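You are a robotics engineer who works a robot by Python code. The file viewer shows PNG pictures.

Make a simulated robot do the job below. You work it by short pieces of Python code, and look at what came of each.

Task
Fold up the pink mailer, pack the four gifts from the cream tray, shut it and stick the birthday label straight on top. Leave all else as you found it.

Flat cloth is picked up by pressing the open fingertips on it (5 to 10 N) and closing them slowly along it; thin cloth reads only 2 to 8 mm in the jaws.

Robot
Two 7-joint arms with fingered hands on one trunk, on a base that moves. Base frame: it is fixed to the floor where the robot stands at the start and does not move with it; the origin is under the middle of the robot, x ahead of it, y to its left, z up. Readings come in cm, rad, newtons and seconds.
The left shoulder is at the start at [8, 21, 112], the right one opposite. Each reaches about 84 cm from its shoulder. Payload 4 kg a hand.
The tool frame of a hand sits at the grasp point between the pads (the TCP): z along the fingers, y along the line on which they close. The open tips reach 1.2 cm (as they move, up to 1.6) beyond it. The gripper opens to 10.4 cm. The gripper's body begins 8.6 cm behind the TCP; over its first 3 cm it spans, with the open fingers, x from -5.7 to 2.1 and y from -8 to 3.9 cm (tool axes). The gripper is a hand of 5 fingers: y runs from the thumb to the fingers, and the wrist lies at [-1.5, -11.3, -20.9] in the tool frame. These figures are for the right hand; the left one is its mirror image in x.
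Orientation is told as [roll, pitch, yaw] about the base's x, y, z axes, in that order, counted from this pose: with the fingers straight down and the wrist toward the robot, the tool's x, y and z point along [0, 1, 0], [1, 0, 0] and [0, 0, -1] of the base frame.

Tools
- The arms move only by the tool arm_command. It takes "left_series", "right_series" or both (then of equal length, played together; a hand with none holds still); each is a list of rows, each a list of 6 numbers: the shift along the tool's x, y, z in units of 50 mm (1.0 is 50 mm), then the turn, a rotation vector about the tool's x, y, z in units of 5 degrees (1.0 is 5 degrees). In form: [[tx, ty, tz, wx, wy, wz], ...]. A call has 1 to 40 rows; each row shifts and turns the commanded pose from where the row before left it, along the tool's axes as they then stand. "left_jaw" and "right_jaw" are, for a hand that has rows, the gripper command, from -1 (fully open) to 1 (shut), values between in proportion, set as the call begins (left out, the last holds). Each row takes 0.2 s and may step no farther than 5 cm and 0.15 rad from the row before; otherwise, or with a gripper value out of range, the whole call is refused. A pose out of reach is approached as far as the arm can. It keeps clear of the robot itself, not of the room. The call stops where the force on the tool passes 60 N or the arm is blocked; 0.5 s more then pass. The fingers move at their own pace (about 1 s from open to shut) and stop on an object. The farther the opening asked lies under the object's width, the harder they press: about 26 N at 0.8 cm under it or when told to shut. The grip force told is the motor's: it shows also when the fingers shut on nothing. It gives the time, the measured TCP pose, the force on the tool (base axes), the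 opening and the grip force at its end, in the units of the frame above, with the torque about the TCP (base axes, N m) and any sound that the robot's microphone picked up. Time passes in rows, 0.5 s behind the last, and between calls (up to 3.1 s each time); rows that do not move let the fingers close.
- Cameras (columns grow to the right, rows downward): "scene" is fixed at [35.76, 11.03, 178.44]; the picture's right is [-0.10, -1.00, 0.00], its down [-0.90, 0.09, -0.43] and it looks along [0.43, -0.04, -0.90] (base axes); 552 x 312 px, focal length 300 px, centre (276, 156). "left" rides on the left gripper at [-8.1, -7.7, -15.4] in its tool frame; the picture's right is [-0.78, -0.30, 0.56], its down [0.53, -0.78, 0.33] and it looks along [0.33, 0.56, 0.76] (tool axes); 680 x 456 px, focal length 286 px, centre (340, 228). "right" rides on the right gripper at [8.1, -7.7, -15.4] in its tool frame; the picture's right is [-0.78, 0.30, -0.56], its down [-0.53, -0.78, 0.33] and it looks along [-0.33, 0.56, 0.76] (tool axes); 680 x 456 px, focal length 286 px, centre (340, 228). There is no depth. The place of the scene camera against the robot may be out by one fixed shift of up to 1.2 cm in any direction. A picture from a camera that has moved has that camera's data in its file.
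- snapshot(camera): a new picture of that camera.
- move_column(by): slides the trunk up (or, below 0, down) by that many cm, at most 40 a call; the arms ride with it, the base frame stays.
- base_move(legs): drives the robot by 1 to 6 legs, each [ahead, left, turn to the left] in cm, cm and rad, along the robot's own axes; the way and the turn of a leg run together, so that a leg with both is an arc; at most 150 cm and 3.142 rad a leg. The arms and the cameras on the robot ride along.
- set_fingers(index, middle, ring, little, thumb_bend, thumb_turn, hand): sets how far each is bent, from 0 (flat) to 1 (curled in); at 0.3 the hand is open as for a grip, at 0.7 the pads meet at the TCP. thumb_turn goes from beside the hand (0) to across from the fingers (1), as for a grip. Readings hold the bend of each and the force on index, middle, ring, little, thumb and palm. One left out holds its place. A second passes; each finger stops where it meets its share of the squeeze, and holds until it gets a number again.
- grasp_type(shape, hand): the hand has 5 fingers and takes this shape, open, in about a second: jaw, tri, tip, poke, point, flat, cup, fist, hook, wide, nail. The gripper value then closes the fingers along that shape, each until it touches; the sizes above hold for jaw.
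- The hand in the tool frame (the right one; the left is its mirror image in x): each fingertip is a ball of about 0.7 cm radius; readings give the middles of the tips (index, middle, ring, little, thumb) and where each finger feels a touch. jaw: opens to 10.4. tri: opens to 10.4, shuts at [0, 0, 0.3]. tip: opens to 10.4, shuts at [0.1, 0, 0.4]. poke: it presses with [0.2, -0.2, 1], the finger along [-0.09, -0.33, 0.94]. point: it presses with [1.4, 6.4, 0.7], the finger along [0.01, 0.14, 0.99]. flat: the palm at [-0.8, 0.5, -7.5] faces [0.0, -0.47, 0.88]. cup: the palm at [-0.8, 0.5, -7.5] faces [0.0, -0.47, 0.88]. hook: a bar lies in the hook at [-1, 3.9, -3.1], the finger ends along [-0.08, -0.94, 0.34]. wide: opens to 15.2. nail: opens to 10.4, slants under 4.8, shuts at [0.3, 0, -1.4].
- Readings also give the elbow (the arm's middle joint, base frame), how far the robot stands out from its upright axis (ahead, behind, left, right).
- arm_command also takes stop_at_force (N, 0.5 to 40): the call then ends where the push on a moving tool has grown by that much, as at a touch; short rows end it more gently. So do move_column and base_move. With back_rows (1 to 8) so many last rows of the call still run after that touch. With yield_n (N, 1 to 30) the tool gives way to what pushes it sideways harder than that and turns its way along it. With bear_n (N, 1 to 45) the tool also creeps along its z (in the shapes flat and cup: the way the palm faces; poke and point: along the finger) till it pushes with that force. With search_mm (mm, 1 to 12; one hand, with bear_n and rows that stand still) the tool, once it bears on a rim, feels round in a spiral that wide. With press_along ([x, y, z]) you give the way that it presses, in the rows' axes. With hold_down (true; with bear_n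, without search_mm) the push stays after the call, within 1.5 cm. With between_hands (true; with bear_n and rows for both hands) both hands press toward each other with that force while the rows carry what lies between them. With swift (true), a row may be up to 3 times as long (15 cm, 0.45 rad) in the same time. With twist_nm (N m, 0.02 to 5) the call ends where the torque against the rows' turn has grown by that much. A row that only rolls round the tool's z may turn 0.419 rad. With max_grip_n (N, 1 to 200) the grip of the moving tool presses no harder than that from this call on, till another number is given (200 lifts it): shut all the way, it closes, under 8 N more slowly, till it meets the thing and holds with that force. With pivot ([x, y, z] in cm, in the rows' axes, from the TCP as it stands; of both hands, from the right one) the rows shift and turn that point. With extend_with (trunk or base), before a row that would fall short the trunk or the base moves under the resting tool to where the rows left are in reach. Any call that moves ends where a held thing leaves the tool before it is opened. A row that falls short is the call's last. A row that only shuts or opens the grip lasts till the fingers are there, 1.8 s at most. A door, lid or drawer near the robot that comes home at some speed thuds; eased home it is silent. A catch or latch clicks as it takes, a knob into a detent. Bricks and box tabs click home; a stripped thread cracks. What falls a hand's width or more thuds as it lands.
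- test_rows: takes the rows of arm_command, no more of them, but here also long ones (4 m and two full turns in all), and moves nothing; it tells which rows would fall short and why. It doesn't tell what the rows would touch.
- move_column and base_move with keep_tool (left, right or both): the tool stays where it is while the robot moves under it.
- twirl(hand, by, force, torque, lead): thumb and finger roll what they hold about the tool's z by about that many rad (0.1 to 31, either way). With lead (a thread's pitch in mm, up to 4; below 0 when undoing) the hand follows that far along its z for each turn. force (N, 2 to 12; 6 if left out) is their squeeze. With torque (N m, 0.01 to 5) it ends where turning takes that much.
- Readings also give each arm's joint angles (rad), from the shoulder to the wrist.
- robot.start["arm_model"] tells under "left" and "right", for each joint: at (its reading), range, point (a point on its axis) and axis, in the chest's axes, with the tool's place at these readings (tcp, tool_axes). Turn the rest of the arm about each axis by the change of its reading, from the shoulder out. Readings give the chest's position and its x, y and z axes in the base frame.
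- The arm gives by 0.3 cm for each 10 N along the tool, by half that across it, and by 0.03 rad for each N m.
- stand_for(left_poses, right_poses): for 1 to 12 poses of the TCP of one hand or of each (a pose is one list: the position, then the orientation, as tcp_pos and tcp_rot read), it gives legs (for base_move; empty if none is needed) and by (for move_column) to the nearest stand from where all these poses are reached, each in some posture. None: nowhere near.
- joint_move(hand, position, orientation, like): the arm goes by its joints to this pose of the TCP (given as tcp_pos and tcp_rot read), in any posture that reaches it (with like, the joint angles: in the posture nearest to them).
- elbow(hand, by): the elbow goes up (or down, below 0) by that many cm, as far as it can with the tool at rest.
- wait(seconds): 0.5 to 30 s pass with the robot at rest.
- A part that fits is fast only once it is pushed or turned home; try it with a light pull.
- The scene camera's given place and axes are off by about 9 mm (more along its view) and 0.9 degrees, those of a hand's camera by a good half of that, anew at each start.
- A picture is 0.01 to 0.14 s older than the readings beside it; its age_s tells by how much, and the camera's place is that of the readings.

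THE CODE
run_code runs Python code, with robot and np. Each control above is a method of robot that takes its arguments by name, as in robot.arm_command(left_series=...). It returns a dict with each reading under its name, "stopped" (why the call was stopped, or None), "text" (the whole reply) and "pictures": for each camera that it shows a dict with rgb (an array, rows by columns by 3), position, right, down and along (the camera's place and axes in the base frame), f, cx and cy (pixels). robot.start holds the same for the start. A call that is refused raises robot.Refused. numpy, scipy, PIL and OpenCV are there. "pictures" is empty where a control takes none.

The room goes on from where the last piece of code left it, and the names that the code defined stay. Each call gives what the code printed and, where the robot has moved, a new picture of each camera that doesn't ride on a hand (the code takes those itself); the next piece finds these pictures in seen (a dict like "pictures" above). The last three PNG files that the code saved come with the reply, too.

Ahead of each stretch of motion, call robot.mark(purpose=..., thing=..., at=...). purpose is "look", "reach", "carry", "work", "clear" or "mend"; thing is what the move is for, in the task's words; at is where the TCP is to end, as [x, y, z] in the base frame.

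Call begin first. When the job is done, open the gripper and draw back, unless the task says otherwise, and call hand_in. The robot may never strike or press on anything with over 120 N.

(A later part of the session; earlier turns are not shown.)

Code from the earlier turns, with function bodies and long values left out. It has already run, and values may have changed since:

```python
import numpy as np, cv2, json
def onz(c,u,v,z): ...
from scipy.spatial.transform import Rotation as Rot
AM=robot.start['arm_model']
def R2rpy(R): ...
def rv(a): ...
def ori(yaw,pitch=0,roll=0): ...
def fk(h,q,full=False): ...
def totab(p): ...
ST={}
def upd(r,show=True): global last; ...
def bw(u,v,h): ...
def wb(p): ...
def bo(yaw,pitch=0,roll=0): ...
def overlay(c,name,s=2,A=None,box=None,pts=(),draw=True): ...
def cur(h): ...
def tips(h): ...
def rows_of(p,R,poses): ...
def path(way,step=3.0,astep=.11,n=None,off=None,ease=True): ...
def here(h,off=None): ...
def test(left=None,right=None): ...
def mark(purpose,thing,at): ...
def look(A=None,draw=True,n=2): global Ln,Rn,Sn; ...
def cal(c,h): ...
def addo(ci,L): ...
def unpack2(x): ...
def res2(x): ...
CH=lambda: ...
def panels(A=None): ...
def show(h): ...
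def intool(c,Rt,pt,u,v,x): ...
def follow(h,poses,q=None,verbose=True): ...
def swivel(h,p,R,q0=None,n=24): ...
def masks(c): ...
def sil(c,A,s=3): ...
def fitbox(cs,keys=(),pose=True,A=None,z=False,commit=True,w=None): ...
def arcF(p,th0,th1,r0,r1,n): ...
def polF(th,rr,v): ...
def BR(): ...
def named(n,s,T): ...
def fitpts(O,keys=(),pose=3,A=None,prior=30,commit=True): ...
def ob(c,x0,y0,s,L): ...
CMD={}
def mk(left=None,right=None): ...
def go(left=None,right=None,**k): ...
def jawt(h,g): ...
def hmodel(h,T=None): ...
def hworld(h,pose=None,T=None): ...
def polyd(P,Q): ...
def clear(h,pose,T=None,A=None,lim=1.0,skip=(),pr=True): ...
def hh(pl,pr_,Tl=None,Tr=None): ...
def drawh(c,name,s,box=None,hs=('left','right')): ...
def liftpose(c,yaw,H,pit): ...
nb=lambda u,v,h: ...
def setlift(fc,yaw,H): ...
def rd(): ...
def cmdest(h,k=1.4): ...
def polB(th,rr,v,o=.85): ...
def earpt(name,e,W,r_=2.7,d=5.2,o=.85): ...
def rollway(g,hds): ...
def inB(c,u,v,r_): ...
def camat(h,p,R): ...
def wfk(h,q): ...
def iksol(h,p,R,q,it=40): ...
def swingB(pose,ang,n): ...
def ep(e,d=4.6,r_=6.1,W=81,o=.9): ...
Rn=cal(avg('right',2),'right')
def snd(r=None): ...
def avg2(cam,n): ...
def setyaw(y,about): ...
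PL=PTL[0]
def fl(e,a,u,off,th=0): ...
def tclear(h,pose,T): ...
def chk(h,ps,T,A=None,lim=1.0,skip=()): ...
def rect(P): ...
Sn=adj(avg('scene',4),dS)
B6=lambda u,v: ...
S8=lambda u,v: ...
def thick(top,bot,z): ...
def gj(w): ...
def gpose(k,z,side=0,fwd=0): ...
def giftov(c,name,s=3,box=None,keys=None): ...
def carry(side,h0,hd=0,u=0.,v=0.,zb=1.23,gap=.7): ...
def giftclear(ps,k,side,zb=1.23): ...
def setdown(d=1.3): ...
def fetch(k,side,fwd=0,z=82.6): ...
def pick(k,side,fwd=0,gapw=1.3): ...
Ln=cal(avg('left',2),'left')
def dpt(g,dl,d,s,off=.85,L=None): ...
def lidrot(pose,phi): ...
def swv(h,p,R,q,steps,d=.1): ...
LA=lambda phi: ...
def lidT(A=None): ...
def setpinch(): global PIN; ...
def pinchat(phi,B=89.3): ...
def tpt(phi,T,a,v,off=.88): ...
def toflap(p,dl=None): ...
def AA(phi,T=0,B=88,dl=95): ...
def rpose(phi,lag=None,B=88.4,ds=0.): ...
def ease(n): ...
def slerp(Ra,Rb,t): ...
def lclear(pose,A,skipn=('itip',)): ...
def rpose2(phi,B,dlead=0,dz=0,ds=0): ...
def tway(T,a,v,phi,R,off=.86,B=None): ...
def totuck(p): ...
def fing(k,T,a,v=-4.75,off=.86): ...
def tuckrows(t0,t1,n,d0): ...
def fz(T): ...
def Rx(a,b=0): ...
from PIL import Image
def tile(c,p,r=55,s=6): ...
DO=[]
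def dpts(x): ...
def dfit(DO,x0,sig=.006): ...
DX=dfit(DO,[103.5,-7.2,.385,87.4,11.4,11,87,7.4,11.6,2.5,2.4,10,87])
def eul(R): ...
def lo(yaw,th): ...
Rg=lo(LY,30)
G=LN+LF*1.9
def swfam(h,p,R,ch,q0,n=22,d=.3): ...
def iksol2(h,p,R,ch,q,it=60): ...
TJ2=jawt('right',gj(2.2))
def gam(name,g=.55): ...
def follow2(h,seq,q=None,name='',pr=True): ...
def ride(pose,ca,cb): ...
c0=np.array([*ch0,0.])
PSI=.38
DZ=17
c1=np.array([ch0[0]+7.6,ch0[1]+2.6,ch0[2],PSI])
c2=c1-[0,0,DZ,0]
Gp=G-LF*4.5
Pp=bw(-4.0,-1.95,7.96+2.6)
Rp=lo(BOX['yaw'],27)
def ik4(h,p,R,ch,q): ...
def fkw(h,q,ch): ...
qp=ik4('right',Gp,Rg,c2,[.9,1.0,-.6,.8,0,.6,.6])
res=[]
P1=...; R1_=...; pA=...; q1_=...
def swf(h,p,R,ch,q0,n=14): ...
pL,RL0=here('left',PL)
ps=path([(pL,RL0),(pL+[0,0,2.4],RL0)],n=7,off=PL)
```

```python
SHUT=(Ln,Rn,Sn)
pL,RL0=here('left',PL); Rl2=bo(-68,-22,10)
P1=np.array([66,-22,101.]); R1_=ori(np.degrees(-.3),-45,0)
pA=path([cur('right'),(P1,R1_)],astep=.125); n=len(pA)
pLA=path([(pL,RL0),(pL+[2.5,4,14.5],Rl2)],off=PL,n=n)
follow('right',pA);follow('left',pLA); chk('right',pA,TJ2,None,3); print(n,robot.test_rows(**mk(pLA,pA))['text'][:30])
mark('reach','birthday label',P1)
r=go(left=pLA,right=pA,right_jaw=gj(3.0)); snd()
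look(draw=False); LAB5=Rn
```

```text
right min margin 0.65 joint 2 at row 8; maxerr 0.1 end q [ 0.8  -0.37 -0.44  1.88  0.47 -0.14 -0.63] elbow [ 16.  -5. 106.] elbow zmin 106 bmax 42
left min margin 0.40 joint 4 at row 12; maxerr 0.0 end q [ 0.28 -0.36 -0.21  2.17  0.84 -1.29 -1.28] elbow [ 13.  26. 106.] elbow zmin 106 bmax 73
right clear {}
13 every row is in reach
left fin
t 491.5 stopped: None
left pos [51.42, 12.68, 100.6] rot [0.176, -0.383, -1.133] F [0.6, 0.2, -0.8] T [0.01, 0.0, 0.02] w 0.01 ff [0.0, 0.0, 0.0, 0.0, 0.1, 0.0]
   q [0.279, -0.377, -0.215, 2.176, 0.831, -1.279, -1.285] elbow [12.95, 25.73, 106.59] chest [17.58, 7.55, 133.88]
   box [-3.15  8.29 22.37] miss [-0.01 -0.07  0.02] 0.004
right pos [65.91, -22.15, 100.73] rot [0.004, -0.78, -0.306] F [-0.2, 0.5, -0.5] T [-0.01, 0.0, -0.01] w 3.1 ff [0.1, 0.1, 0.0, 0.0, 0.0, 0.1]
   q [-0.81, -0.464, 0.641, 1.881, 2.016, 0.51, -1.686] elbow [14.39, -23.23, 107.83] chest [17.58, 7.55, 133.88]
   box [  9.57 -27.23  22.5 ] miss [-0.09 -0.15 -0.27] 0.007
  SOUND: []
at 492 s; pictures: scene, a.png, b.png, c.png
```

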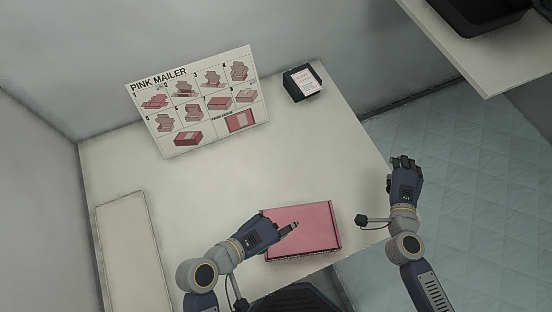

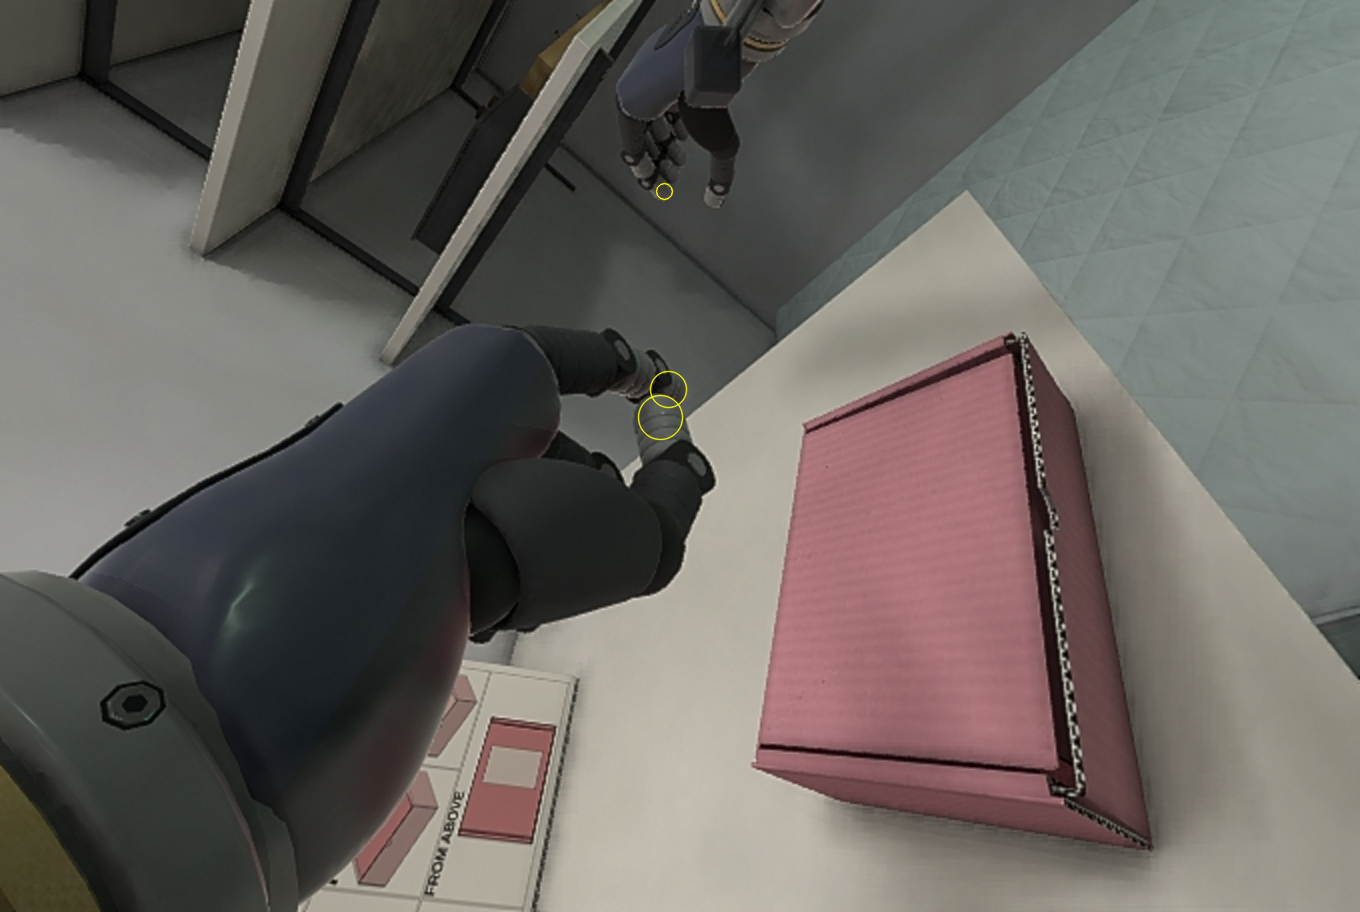

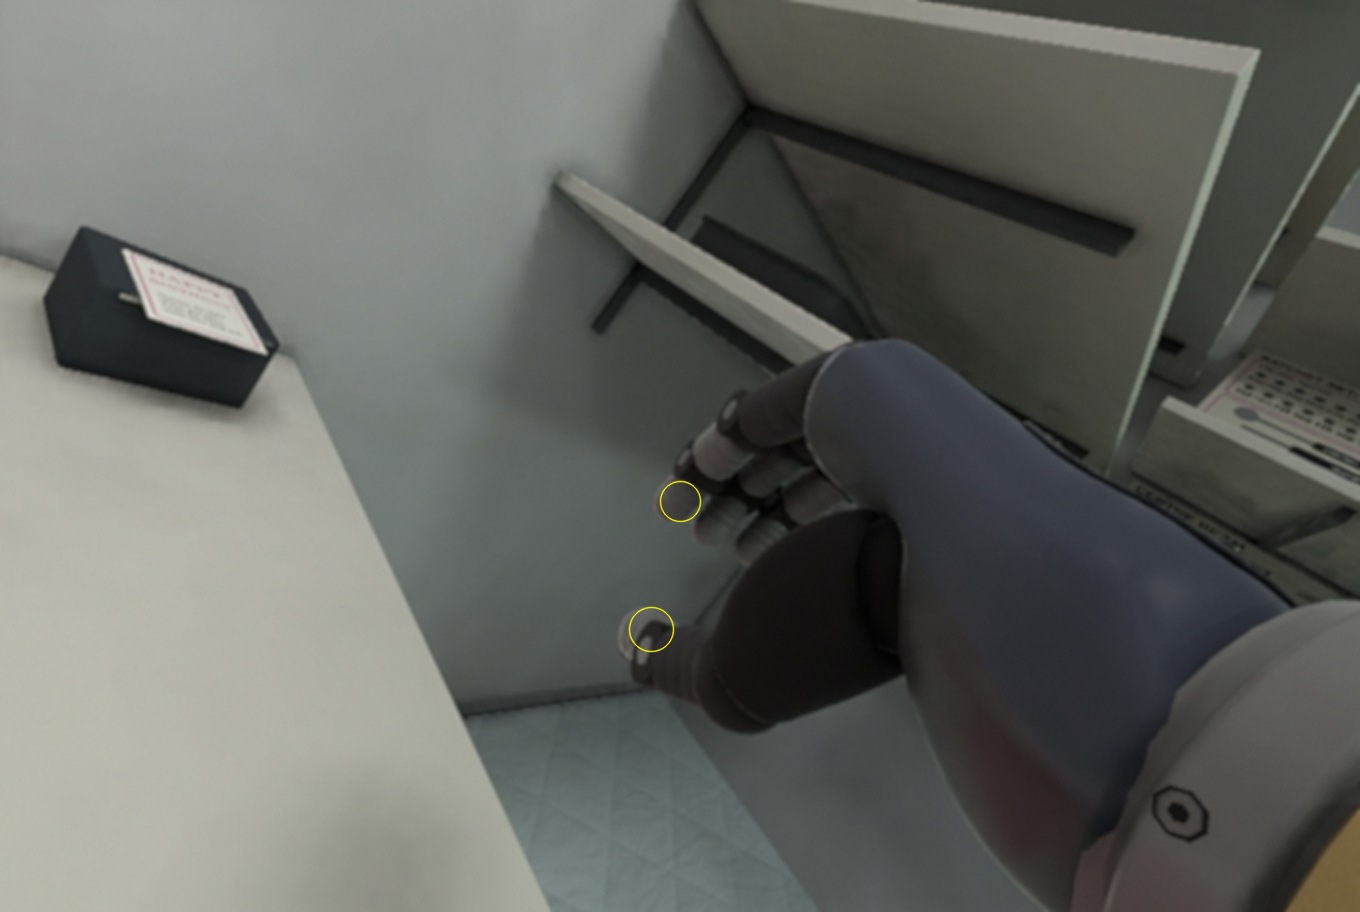

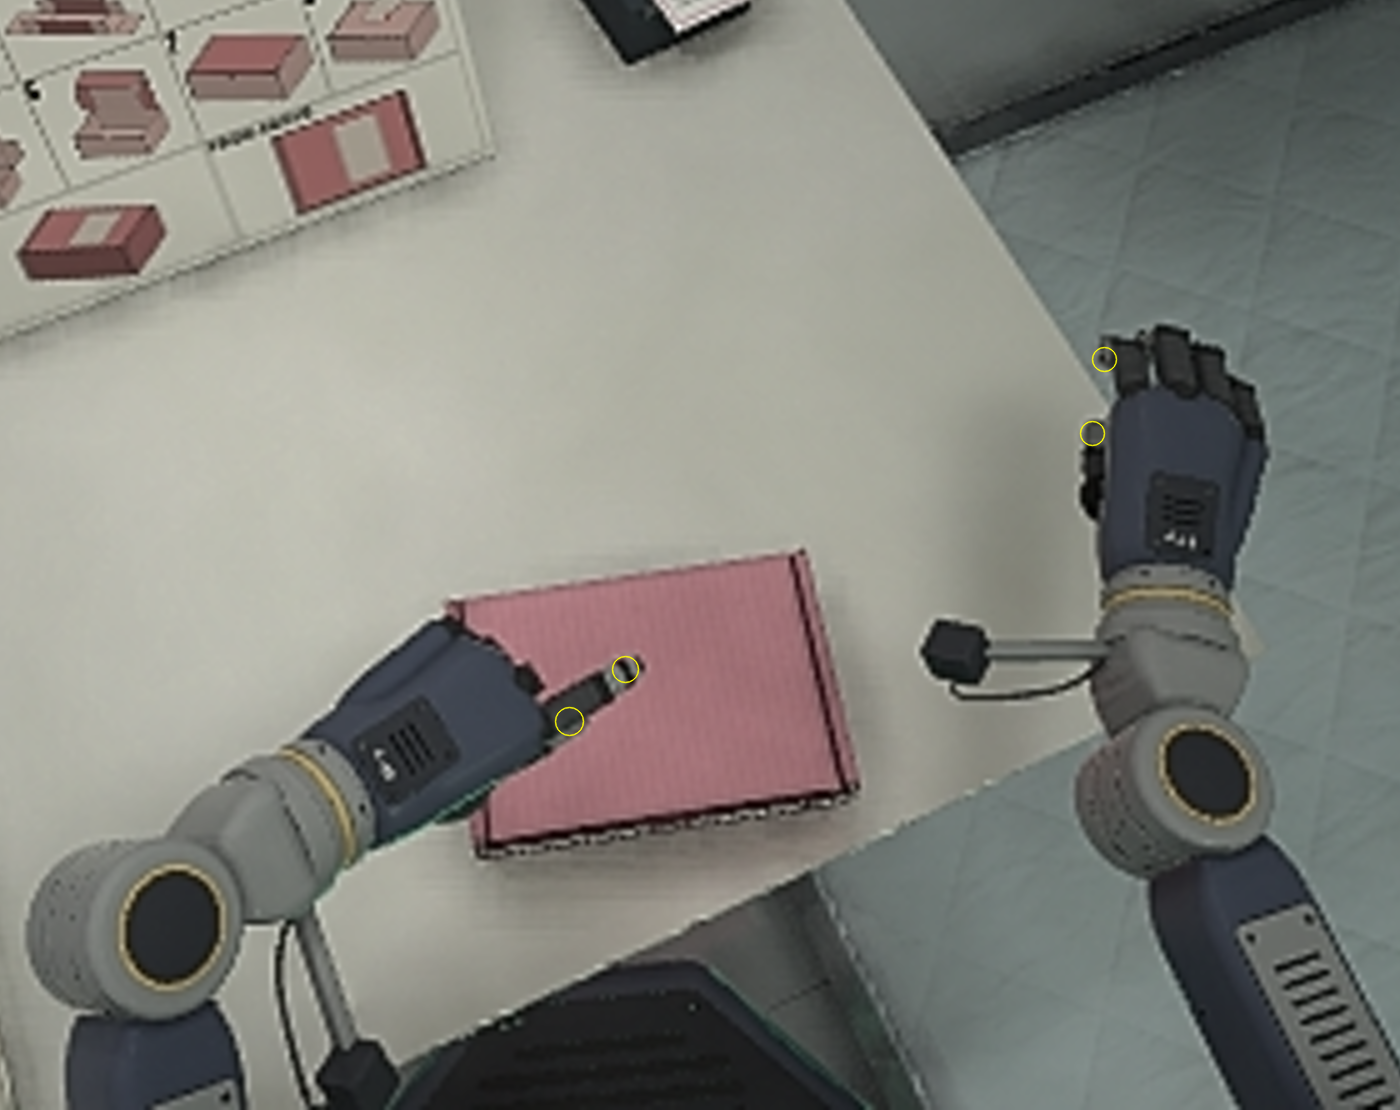

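```python
LBOX=Ln; SBOX=Sn
tgt=ride(cur('right'),np.array(CH()),c1)[0]
mark('reach','birthday label',tgt)
r=upd(robot.base_move(legs=[[7.9,1.6,PSI]])); CMD.clear()
print(r['stopped'],ST['robot x, y, heading'],totab(np.r_[ST['robot x, y, heading'][:2],0]).round(1),ST['chest position']); snd(); show('left');show('right')
look(draw=False); LAB6=Rn
```

```text
t 493.5 stopped: None
None [24.67, 10.64, 0.372] [-14.2  54.    0. ] [25.17, 10.73, 133.79]
  SOUND: []
left pos [54.98, 27.72, 100.46] rot [0.173, -0.384, -0.76] F [0.6, 0.7, 0.6] T [-0.01, -0.02, 0.01] w 0.01 ff [0.1, 0.0, 0.0, 0.0, 0.1, 0.0]
   q [0.279, -0.377, -0.215, 2.176, 0.829, -1.278, -1.285] elbow [14.24, 25.83, 106.75] chest [25.17, 10.73, 133.79]
right pos [81.08, 0.68, 100.73] rot [0.001, -0.782, 0.067] F [0.3, 0.3, 0.4] T [-0.02, -0.03, -0.01] w 3.1 ff [0.0, 0.0, 0.1, 0.0, 0.0, 0.1]
   q [-0.81, -0.464, 0.641, 1.881, 2.016, 0.508, -1.688] elbow [33.3, -19.48, 107.76] chest [25.17, 10.73, 133.79]
at 494 s; pictures: scene, a.png, b.png, c.png
```

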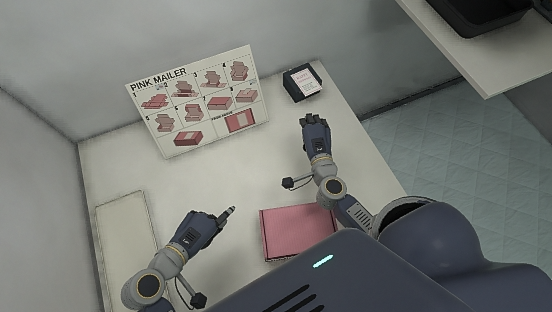

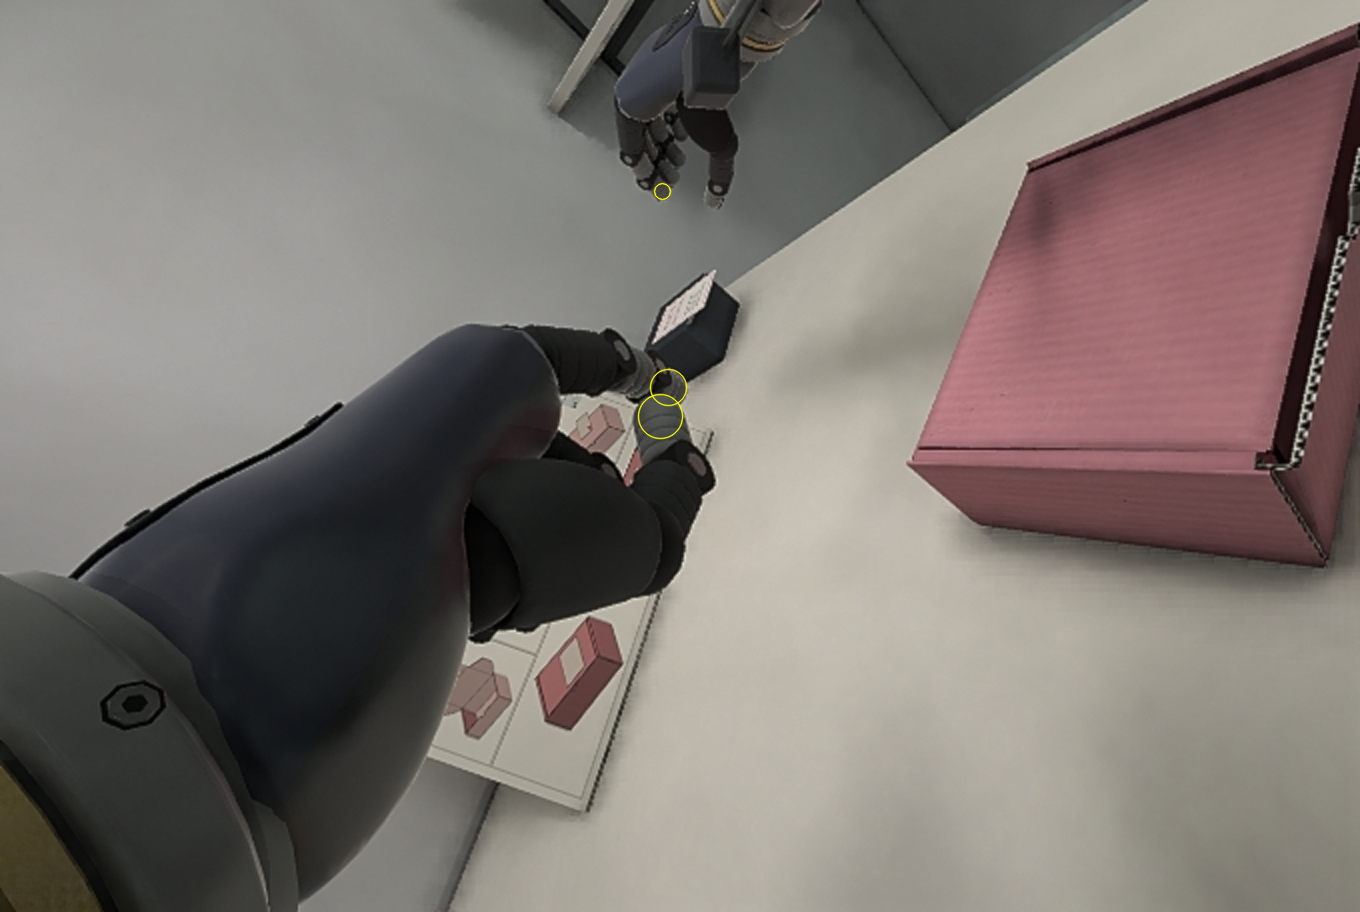

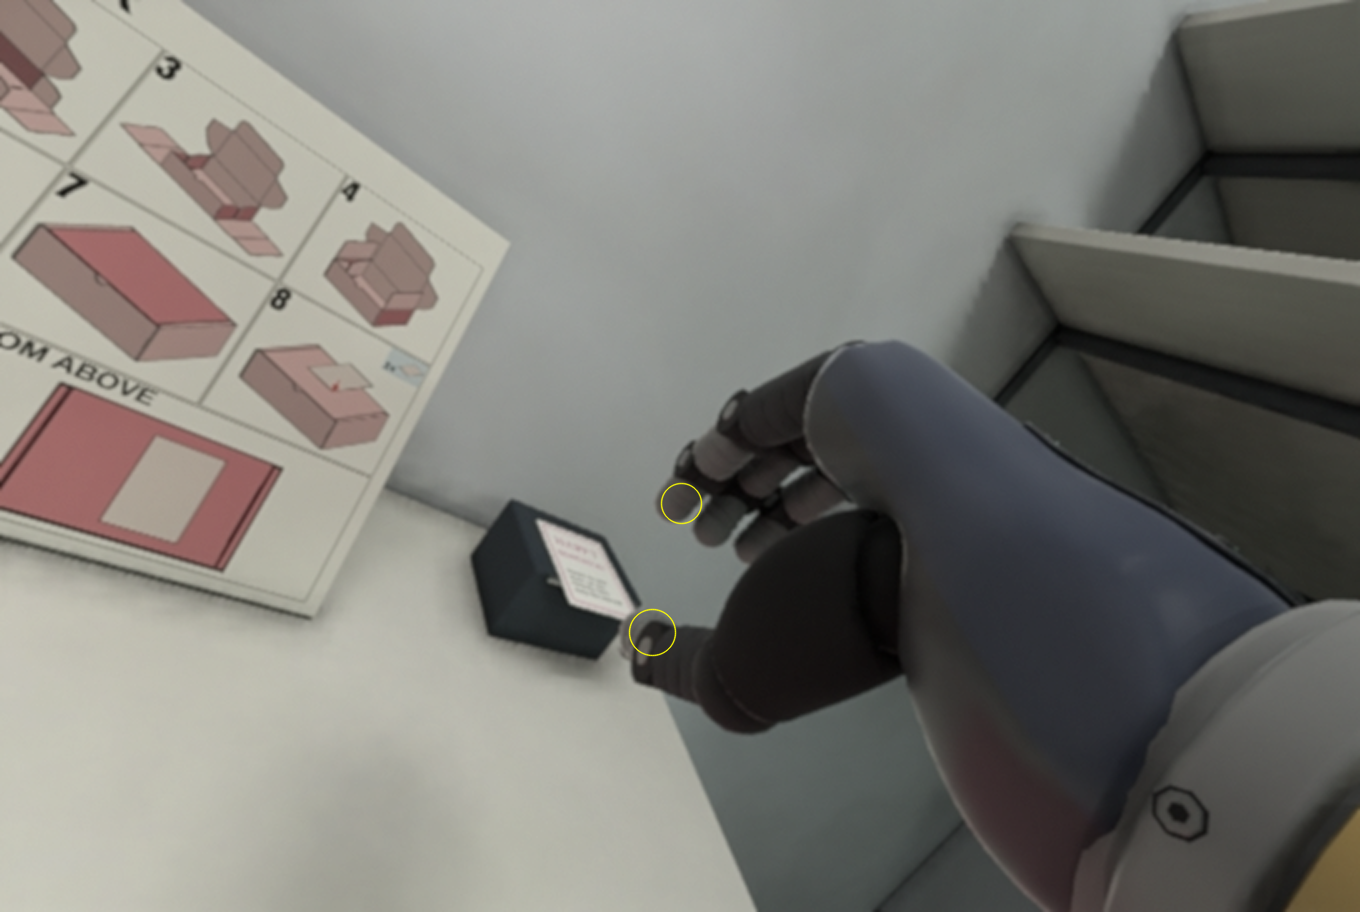

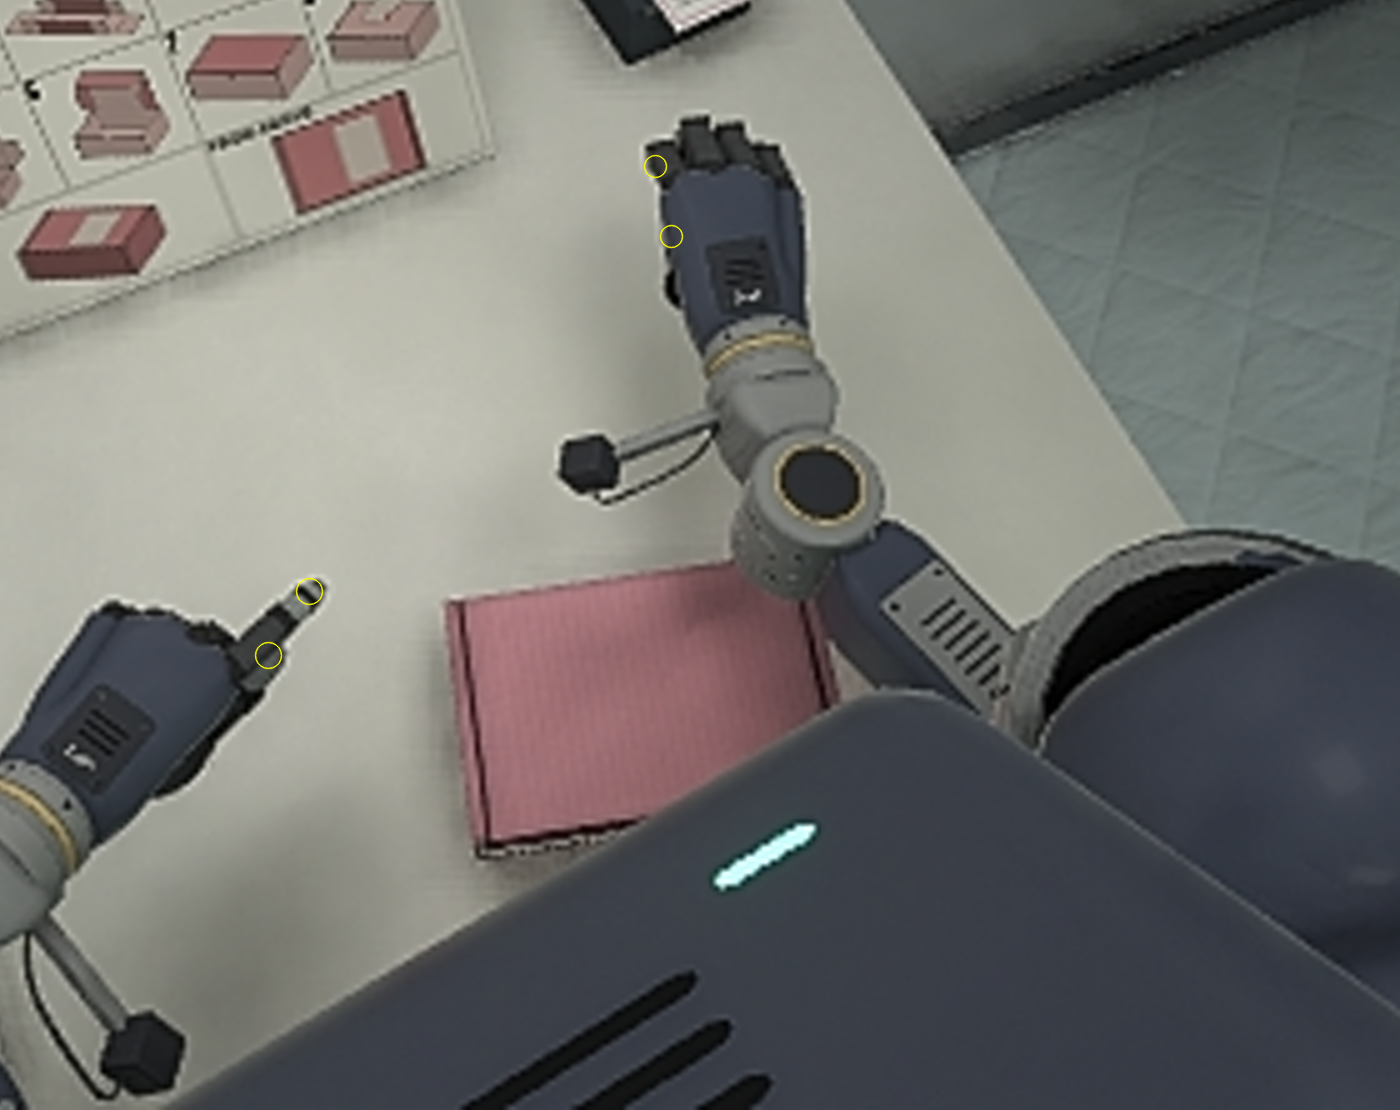

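```python
c1=np.array(CH()); print(c1,ST['robot x, y, heading'],ST['trunk travel left (down, up)'])
C1=rv([0,0,c1[3]])
for z in(138,143,148):
    print(z,[(C1.T@(onz(Sn,170+u/5,90+v/5,z)-c1[:3]))[:2].round(1).tolist() for u,v in((190,1105),(520,890),(860,695),(950,698),(1300,935))])
print('box corners rel',[(C1.T@(bw(-8,v,8)-c1[:3])).round(1).tolist() for v in(11.7,0,-11.7)])
im=Image.new('RGB',(1320,1320)); ORG2={}
for i,(k,c,r_,s_) in enumerate((('LAB5',LAB5,66,5),('LAB6',LAB6,55,6),('LL',Ln,33,10))):
    t,o=tile(c,np.array([112,-5,83.]),r_,s_); im.paste(t,(660*(i%2),660*(i//2))); ORG2[k]=(o,s_)
LL=Ln
Image.fromarray((255*(np.array(im)/255.)**.65).astype(np.uint8)).save('a.png'); print(ORG2)
```

```text
[ 25.17   10.73  133.79    0.372] [24.67, 10.64, 0.372] [-71.4, 12.6]
138 [[13.4, 6.0], [14.3, -3.5], [14.6, -14.0], [13.4, -16.1], [4.4, -20.8]]
143 [[13.1, 4.9], [13.8, -3.4], [14.1, -12.6], [13.1, -14.5], [5.2, -18.6]]
148 [[12.8, 3.9], [13.4, -3.2], [13.7, -11.2], [12.8, -12.8], [6.0, -16.4]]
box corners rel [[21.6, -3.0, -47.6], [17.9, -14.1, -47.6], [14.2, -25.2, -47.6]]
{'LAB5': ((26, 95), 5), 'LAB6': ((230, 239), 6), 'LL': ((314, 128), 10)}
at 494 s; pictures: a.png
```

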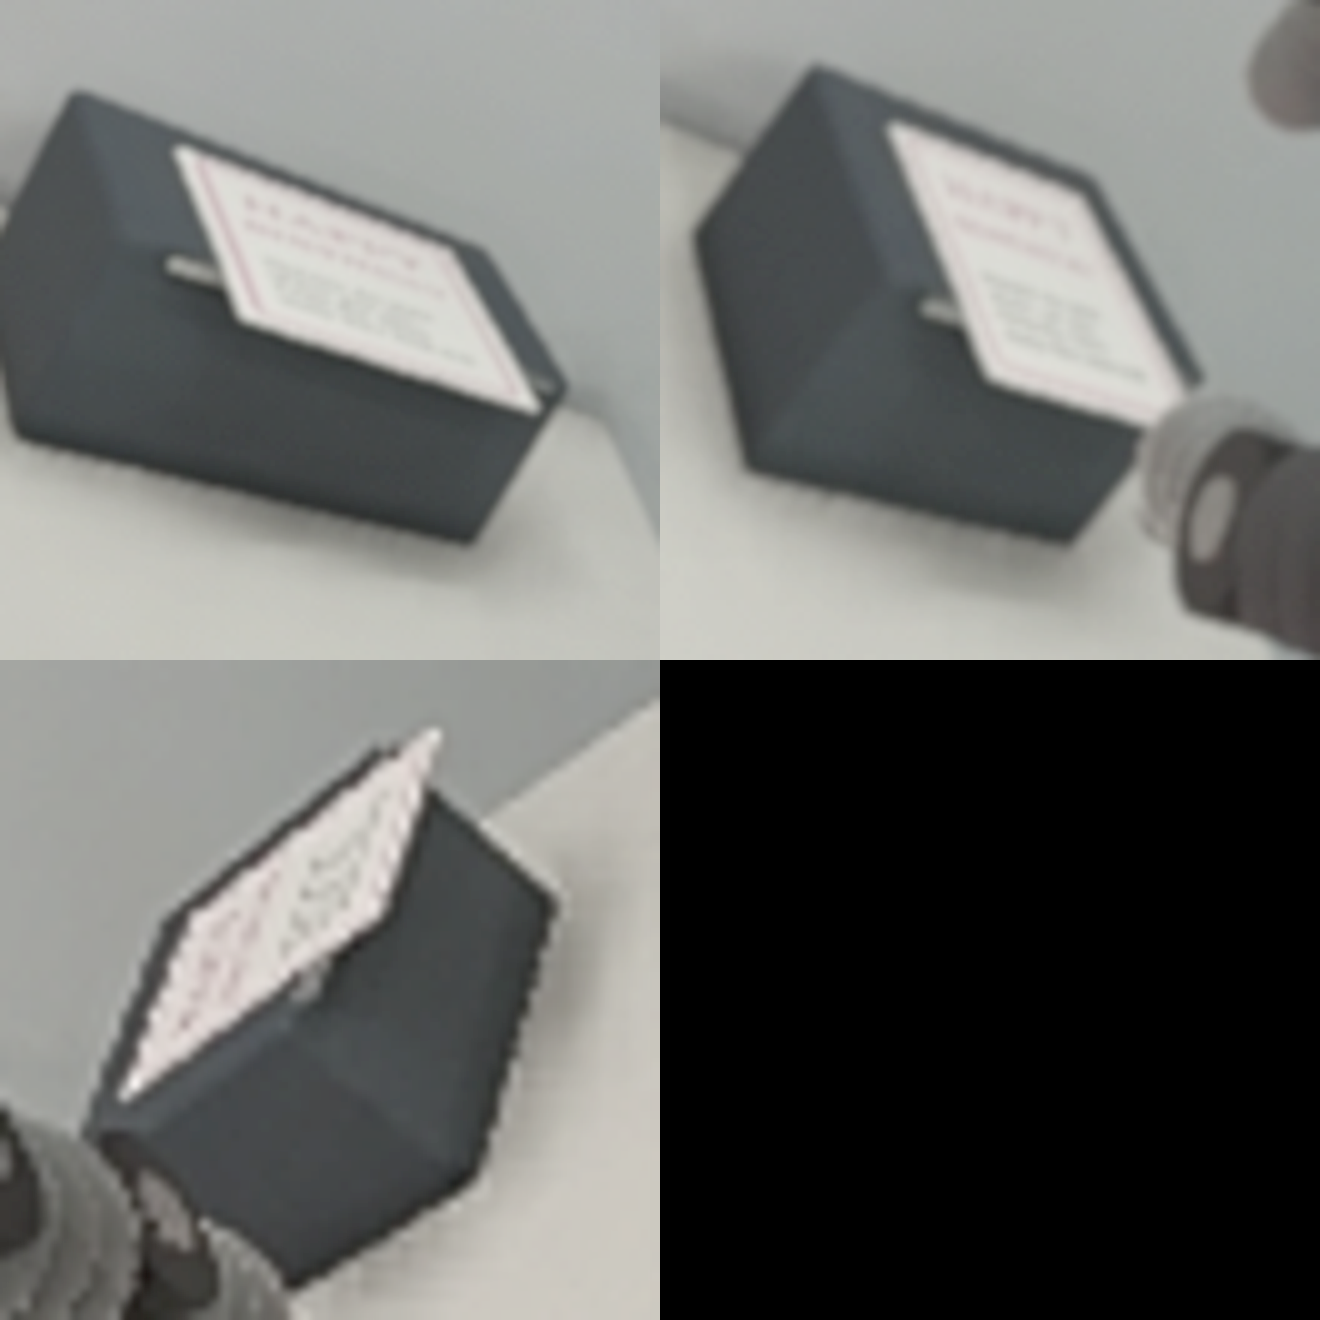

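```python
for c,k,(ox,oy),dd_ in((LAB5,'LAB5',(0,0),dict(lFL=(173,146),lFR=(451,250),lNR=(541,412),lNL=(240,321),tFL=(75,88),tFR=(484,247),tNR=(571,388),bNL=(16,437),bNR=(472,547),rL=(167,264),rR=(553,388))),
  (LAB6,'LAB6',(660,0),dict(lFL=(886,122),lFR=(1077,189),lNL=(986,380),tFL=(815,62),tFR=(1096,176),tNR=(1203,383),bFL=(693,235),bNL=(746,467),bNR=(1070,546),rL=(922,304))),
  (LL,'LL',(0,660),dict(lFL=(120,1102),lFR=(190,915),lNR=(440,728),lNL=(385,915),tFL=(82,1135),tFR=(163,925),tNR=(385,745),bNR=(560,903),bNL=(480,1180),rL=(300,998)))):
    (x0,y0),s_=ORG2[k]
    for nm,(u,v) in dd_.items(): DO.append((c,nm,x0+(u-ox)/s_,y0+(v-oy)/s_))
DX=dfit(DO,DX)
LY=DX[2]; LN=np.array([DX[0],DX[1],DX[3]]); LF=np.array([np.cos(LY),np.sin(LY),0]); Rg=lo(LY,30); G=LN+LF*2.0; Gp=G-LF*5.0
c2=c1-[0,0,DZ,0]; qn=np.array(ST['right_joint angles']); TJ3=jawt('right',gj(3.0))
print('card right edge',[totab(onz(Sn,170+495/5,90+155/5,78.1)).round(1)])
for seed in([.9,1.0,-.6,.8,0,.6,.6],[1.0,1.0,-1.0,.8,.3,.6,.5]):
    qp=ik4('right',Gp,Rg,c2,seed); print('pre',qp.round(2))
    for t in np.linspace(0,1,9):
        pose,P=fkw('right',qn+(qp-qn)*t,c1); W,r_,N=hworld('right',pose,TJ3); tb=np.array([totab(w) for w in W])
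        print('   ',pose[0].round(0),totab(pose[0])[:2].round(0),np.round(eul(pose[1]),1),'low',(W[:,2]-r_).min().round(0),'b',(tb[:,1]-r_).min().round(0),(tb[:,1]+r_).max().round(0),'el',P[3].round(0))
    follow2('right',[(p,R,c2) for p,R in path([(Gp,Rg),(G,Rg)],step=1)],qp,name='M5')
```

```text
{'x': '106.18+-0.23', 'y': '-7.50+-0.09', 'yaw': '0.41+-0.00', 'zl': '85.35+-0.06', 'W': '11.74+-0.05', 'Dp': '10.68+-0.11', 'H': '85.14+-0.05', 'lw': '7.87+-0.05', 'll': '11.98+-0.12', 'ov': '3.59+-0.10', 'rx': '2.77+-0.11', 'rw': '10.25+-0.07', 'rz': '85.13+-0.06'} rms px 0.6 offs [-0.005 -0.007 -0.002 -0.004 -0.002 -0.007 -0.001 -0.007  0.002  0.    -0.004  0.004 -0.001 -0.001  0.001 -0.004]
card right edge [array([57.2, 31.2, 78.1])]
pre [ 1.09  0.71 -1.02  0.78 -0.21  0.61  0.79]
    [ 81.   1. 101.] [36. 27.] [ 0.  -0.8  0.1] low 98.0 b 22.0 42.0 el [ 33. -19. 108.]
    [82.  2. 99.] [38. 29.] [ 0.2 -0.8 -0.2] low 96.0 b 23.0 44.0 el [ 33. -15. 106.]
    [85.  5. 99.] [41. 31.] [ 0.5 -0.8 -0.4] low 96.0 b 25.0 46.0 el [ 34. -10. 105.]
    [ 88.   8. 102.] [46. 32.] [ 0.7 -0.9 -0.6] low 97.0 b 26.0 47.0 el [ 38.  -7. 104.]
    [ 93.   9. 105.] [50. 32.] [ 0.9 -1.  -0.7] low 98.0 b 25.0 46.0 el [ 42.  -6. 104.]
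    [ 97.   9. 109.] [54. 30.] [ 1.  -1.1 -0.8] low 98.0 b 24.0 43.0 el [ 46.  -7. 104.]
    [100.   7. 110.] [57. 27.] [ 0.9 -1.2 -0.5] low 98.0 b 20.0 38.0 el [ 50. -10. 106.]
    [103.   1. 108.] [57. 21.] [ 0.4 -1.2  0. ] low 98.0 b 13.0 31.0 el [ 53. -14. 108.]
    [103.  -9. 102.] [55. 12.] [ 0.  -1.   0.4] low 98.0 b 3.0 21.0 el [ 53. -20. 110.]
M5 right margin 0.46 j4 @6/7 err 0.0 box 7.7 table 2.9 q [ 0.84  0.83 -0.9   0.49 -0.11  0.68  0.72] el [ 58. -17.  96.] wrist rel [ 47. -49. -31.]
pre [ 1.15  0.8  -1.3   0.78  0.17  0.61  0.62]
    [ 81.   1. 101.] [36. 27.] [ 0.  -0.8  0.1] low 98.0 b 22.0 42.0 el [ 33. -19. 108.]
    [81.  4. 98.] [38. 31.] [ 0.3 -0.8 -0.2] low 96.0 b 25.0 45.0 el [ 33. -14. 106.]
    [84.  8. 99.] [42. 34.] [ 0.5 -0.8 -0.4] low 96.0 b 27.0 48.0 el [ 35. -10. 104.]
    [ 88.  12. 102.] [47. 36.] [ 0.8 -0.8 -0.6] low 98.0 b 29.0 49.0 el [ 39.  -7. 104.]
    [ 93.  13. 106.] [51. 36.] [ 1.  -0.9 -0.7] low 99.0 b 29.0 49.0 el [ 43.  -6. 104.]
    [ 97.  13. 110.] [55. 34.] [ 1.1 -1.  -0.7] low 99.0 b 27.0 46.0 el [ 48.  -7. 105.]
    [100.  10. 110.] [58. 30.] [ 1.  -1.2 -0.6] low 99.0 b 23.0 41.0 el [ 52. -11. 107.]
    [103.   3. 108.] [58. 23.] [ 0.5 -1.2 -0. ] low 99.0 b 15.0 32.0 el [ 54. -16. 109.]
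    [103.  -9. 102.] [55. 12.] [-0.  -1.   0.4] low 98.0 b 3.0 21.0 el [ 54. -22. 113.]
M5 right margin 0.46 j4 @6/7 err 0.0 box 9.5 table 2.9 q [ 0.89  0.89 -1.2   0.5   0.24  0.68  0.61] el [ 59. -19.  97.] wrist rel [ 47. -49. -31.]
at 494 s; pictures: none, as the robot has not moved
```

```python
pR=cur('right'); pB=path([pR,(Gp+[0,0,DZ],Rg)],step=2.6)
print(len(pB)); print(robot.test_rows(**mk(None,pB))['text'][:600])
follow2('right',[(p,R,c1) for p,R in pB],qn,name='as is')
for st in(-24,-18,-12,-6,6,12):
    q2,el=swv('right',*pR,qn,st); print(st,q2.round(2),el.round(1),end=' ')
    follow2('right',[(p,R,c1) for p,R in pB],q2)
```

```text
13
right hand would fall short: row 12, 13 (row 12: joint 1 at its end (1 is at the shoulder); short by 1.2 cm and 0.017 rad; another posture of the arm reaches the last pose; with extend_with the robot looks for a place from which the rows are in reach)
right fingertips at the last pose, as now bent (base frame): [[104.5, -7.7, 104.0], [105.2, -9.2, 104.0], [105.7, -10.9, 104.3], [105.3, -12.6, 105.0], [102.6, -9.1, 100.2]]
as is right margin -0.28 j1 @12/13 err 0.0 box 14.4 table 19.9 q [-2.15 -0.63  2.43  0.78  2.57 -0.65 -2.2 ] el [ 53. -17. 109.] wrist rel [ 42. -49. -31.]
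-24 [ 0.51 -0.33 -0.24  1.87  2.9   0.13 -2.98] [ 28.5  -4.8 106.1]  right margin -0.95 j5 @10/13 err 0.0 box 14.3 table 19.9 q [-1.98 -0.93  1.5   0.78  3.81 -0.66 -2.73] el [ 56. -25. 116.] wrist rel [ 42. -49. -31.]
-18 [ 0.32 -0.32 -0.1   1.87  2.54  0.16 -2.57] [ 28.8  -6.8 105.9]  right margin -0.55 j5 @12/13 err 0.0 box 14.4 table 19.9 q [-1.99 -0.82  1.77  0.78  3.41 -0.61 -2.57] el [ 54. -23. 113.] wrist rel [ 42. -49. -31.]
-12 [ 0.02 -0.32  0.11  1.87  2.25  0.22 -2.2 ] [ 29.3  -9.7 105.9]  right margin -0.24 j5 @12/13 err 0.0 box 14.5 table 19.9 q [-2.02 -0.75  1.99  0.78  3.1  -0.6  -2.43] el [ 53. -21. 111.] wrist rel [ 42. -49. -31.]
-6 [-0.37 -0.35  0.39  1.87  2.08  0.33 -1.92] [ 30.6 -13.7 106.3]  right margin -0.21 j1 @12/13 err 0.0 box 14.7 table 19.9 q [-2.08 -0.68  2.21  0.78  2.81 -0.62 -2.3 ] el [ 53. -19. 110.] wrist rel [ 42. -49. -31.]
6 [-1.24 -0.65  0.79  1.87  2.06  0.77 -1.48] [ 39.3 -25.3 110.8]  right margin -0.15 j1 @12/13 err 0.0 box 14.9 table 19.9 q [-2.02 -1.08  1.16  0.78  1.14  0.78  0.27] el [ 58. -26. 120.] wrist rel [ 42. -49. -31.]
12 [-1.59 -0.91  0.78  1.87  2.18  1.08 -1.25] [ 48.2 -29.2 116.4]  right margin -0.20 j1 @12/13 err 0.0 box 14.9 table 19.9 q [-2.07 -1.16  0.95  0.78  1.39  0.87  0.23] el [ 60. -25. 123.] wrist rel [ 42. -49. -31.]
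at 494 s; pictures: scene
```

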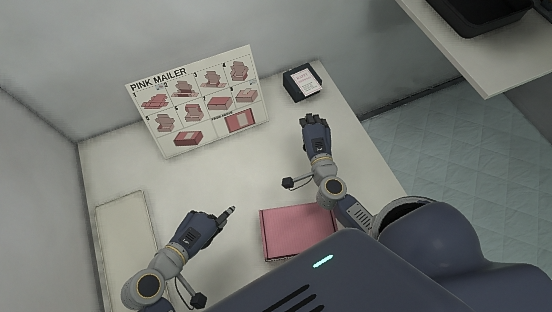

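```python
res=[]
for f in(.35,.5,.65,.8):
    Pi=pR[0]+(Gp+[0,0,DZ]-pR[0])*f
    for g in(0,f,1):
        Ri=slerp(pR[1],Rg,g)
        base_q=ik4('right',Pi,Ri,c1,[1.2,.3,-1.2,1.4,0,.4,.5])
        for st in(-8,-4,0,4,8,12,16):
            q2,el=swv('right',Pi,Ri,base_q,st) if st else (base_q,None)
            rg=np.array(AM['right']['range']); 
            if np.minimum(q2-rg[:,0],rg[:,1]-q2).min()<.2: continue
            PS=[fkw('right',qn+(q2-qn)*t,c1)[0] for t in np.linspace(0,1,9)]
            dev=max(np.linalg.norm(P_[0]-(PS[0][0]+(PS[-1][0]-PS[0][0])*t)) for P_,t in zip(PS,np.linspace(0,1,9)))
            dr=max(Rot.from_matrix(P_[1].T@slerp(PS[0][1],PS[-1][1],t)).magnitude() for P_,t in zip(PS,np.linspace(0,1,9)))
            qe=follow2('right',[(p,R,c1) for p,R in path([(Pi,Ri),(Gp+[0,0,DZ],Rg)])],q2,pr=False)
            me=np.minimum(qe-rg[:,0],rg[:,1]-qe).min()
            if me>.25 and qe[5]>0 and abs(qe[4])<1.3 and qe[2]<-.3: res.append((round(dev+10*dr,1),round(dev,1),round(dr,2),f,g,q2.round(2).tolist(),qe.round(2).tolist()))
res.sort(); [print(x) for x in res[:8]];
```

```text
(np.float64(12.2), np.float64(9.3), 0.29, 0.5, 0, [1.15, 0.09, -0.8, 1.59, 0.25, -0.23, -0.19], [1.13, 1.05, -1.92, 0.78, 1.04, 0.75, 0.29])
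(np.float64(12.3), np.float64(9.5), 0.28, 0.65, 0, [0.89, 0.2, -0.53, 1.48, 0.34, -0.24, -0.24], [1.13, 1.07, -1.96, 0.78, 1.1, 0.77, 0.28])
(np.float64(12.9), np.float64(10.1), 0.28, 0.8, 0, [0.81, 0.31, -0.44, 1.35, 0.46, -0.23, -0.33], [1.12, 1.07, -1.97, 0.78, 1.11, 0.77, 0.28])
(np.float64(14.5), np.float64(9.1), 0.54, 0.65, 1, [0.97, 0.28, -0.43, 1.18, -1.07, 0.66, 1.18], [0.84, 0.59, -0.35, 0.78, -0.9, 0.71, 1.06])
(np.float64(14.5), np.float64(11.2), 0.34, 0.5, 0, [1.37, 0.12, -1.05, 1.59, 0.13, -0.23, -0.03], [1.16, 0.93, -1.63, 0.78, 0.65, 0.66, 0.42])
(np.float64(14.6), np.float64(9.7), 0.5, 0.8, 0.8, [0.91, 0.37, -0.41, 1.12, -1.1, 0.54, 1.24], [0.83, 0.58, -0.32, 0.78, -0.93, 0.72, 1.07])
(np.float64(14.9), np.float64(11.5), 0.34, 0.65, 0, [1.08, 0.23, -0.77, 1.48, 0.19, -0.22, -0.03], [1.16, 0.96, -1.71, 0.78, 0.76, 0.68, 0.38])
(np.float64(15.0), np.float64(9.6), 0.54, 0.5, 1, [1.18, 0.16, -0.63, 1.31, -1.1, 0.65, 1.19], [0.91, 0.6, -0.51, 0.78, -0.76, 0.68, 1.02])
at 494 s; pictures: none, as the robot has not moved
```

```python
Pi=pR[0]+(Gp+[0,0,DZ]-pR[0])*.62; qi=ik4('right',Pi,pR[1],c1,[1.03,0.2,-0.7,1.5,0.22,-0.23,-0.08]); print(Pi,qi.round(2))
mark('reach','birthday label',Gp+[0,0,DZ])
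r=upd(robot.joint_move(hand='right',position=[float(x) for x in Pi],orientation=eul(pR[1]),like=[float(x) for x in qi])); CMD.clear(); show('right'); snd()
pB=path([cur('right'),(Gp+[0,0,DZ],Rg)],step=2.4)
tx=robot.test_rows(**mk(None,pB))['text']; print(tx[:200]); qe=follow2('right',[(p,R,CH()) for p,R in pB])
if tx.startswith('every') and r['stopped'] is None:
    r=go(right=pB); snd()
look(draw=False); LAB7=Rn; LL2=Ln
```

```text
[ 94.93564956  -5.12577957 101.73683235] [ 1.04  0.19 -0.72  1.5   0.23 -0.23 -0.1 ]
t 497.9 stopped: None
right pos [94.94, -5.08, 101.68] rot [0.002, -0.779, 0.067] F [0.5, 0.8, 0.6] T [-0.01, -0.02, 0.01] w 3.1 ff [0.0, 0.0, 0.1, 0.0, 0.0, 0.0]
   q [1.011, 0.18, -0.668, 1.517, 0.264, -0.232, -0.154] elbow [42.55, -9.31, 104.09] chest [25.18, 10.68, 133.81]
  SOUND: []
every row is in reach
right fingertips at the last pose, as now bent (base frame): [[104.5, -7.6, 104.1], [105.2, -9.2, 104.1], [105.6, -10.8, 104.4], [105.2, -12.5, 105.1], [102.6, -9.1, 100.3]]
 right margin 0.49 j1 @2/6 err 0.0 box 13.9 table 19.9 q [ 1.14  1.02 -1.86  0.78  0.97  0.73  0.31] el [ 57. -26. 119.] wrist rel [ 42. -49. -31.]
t 499.7 stopped: None
right pos [103.55, -8.76, 102.36] rot [0.003, -1.047, 0.401] F [0.0, -0.5, 0.2] T [0.01, 0.01, 0.0] w 3.1 ff [0.0, 0.0, 0.1, 0.1, 0.0, 0.0]
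   q [1.173, 0.974, -1.744, 0.806, 0.808, 0.681, 0.351] elbow [55.97, -25.36, 117.1] chest [25.24, 10.55, 133.74]
   box [ 47.83 -15.75  24.13] miss [ 0.12 -0.08  0.01] 0.003
  SOUND: []
at 500 s; pictures: scene, a.png, b.png, c.png
```

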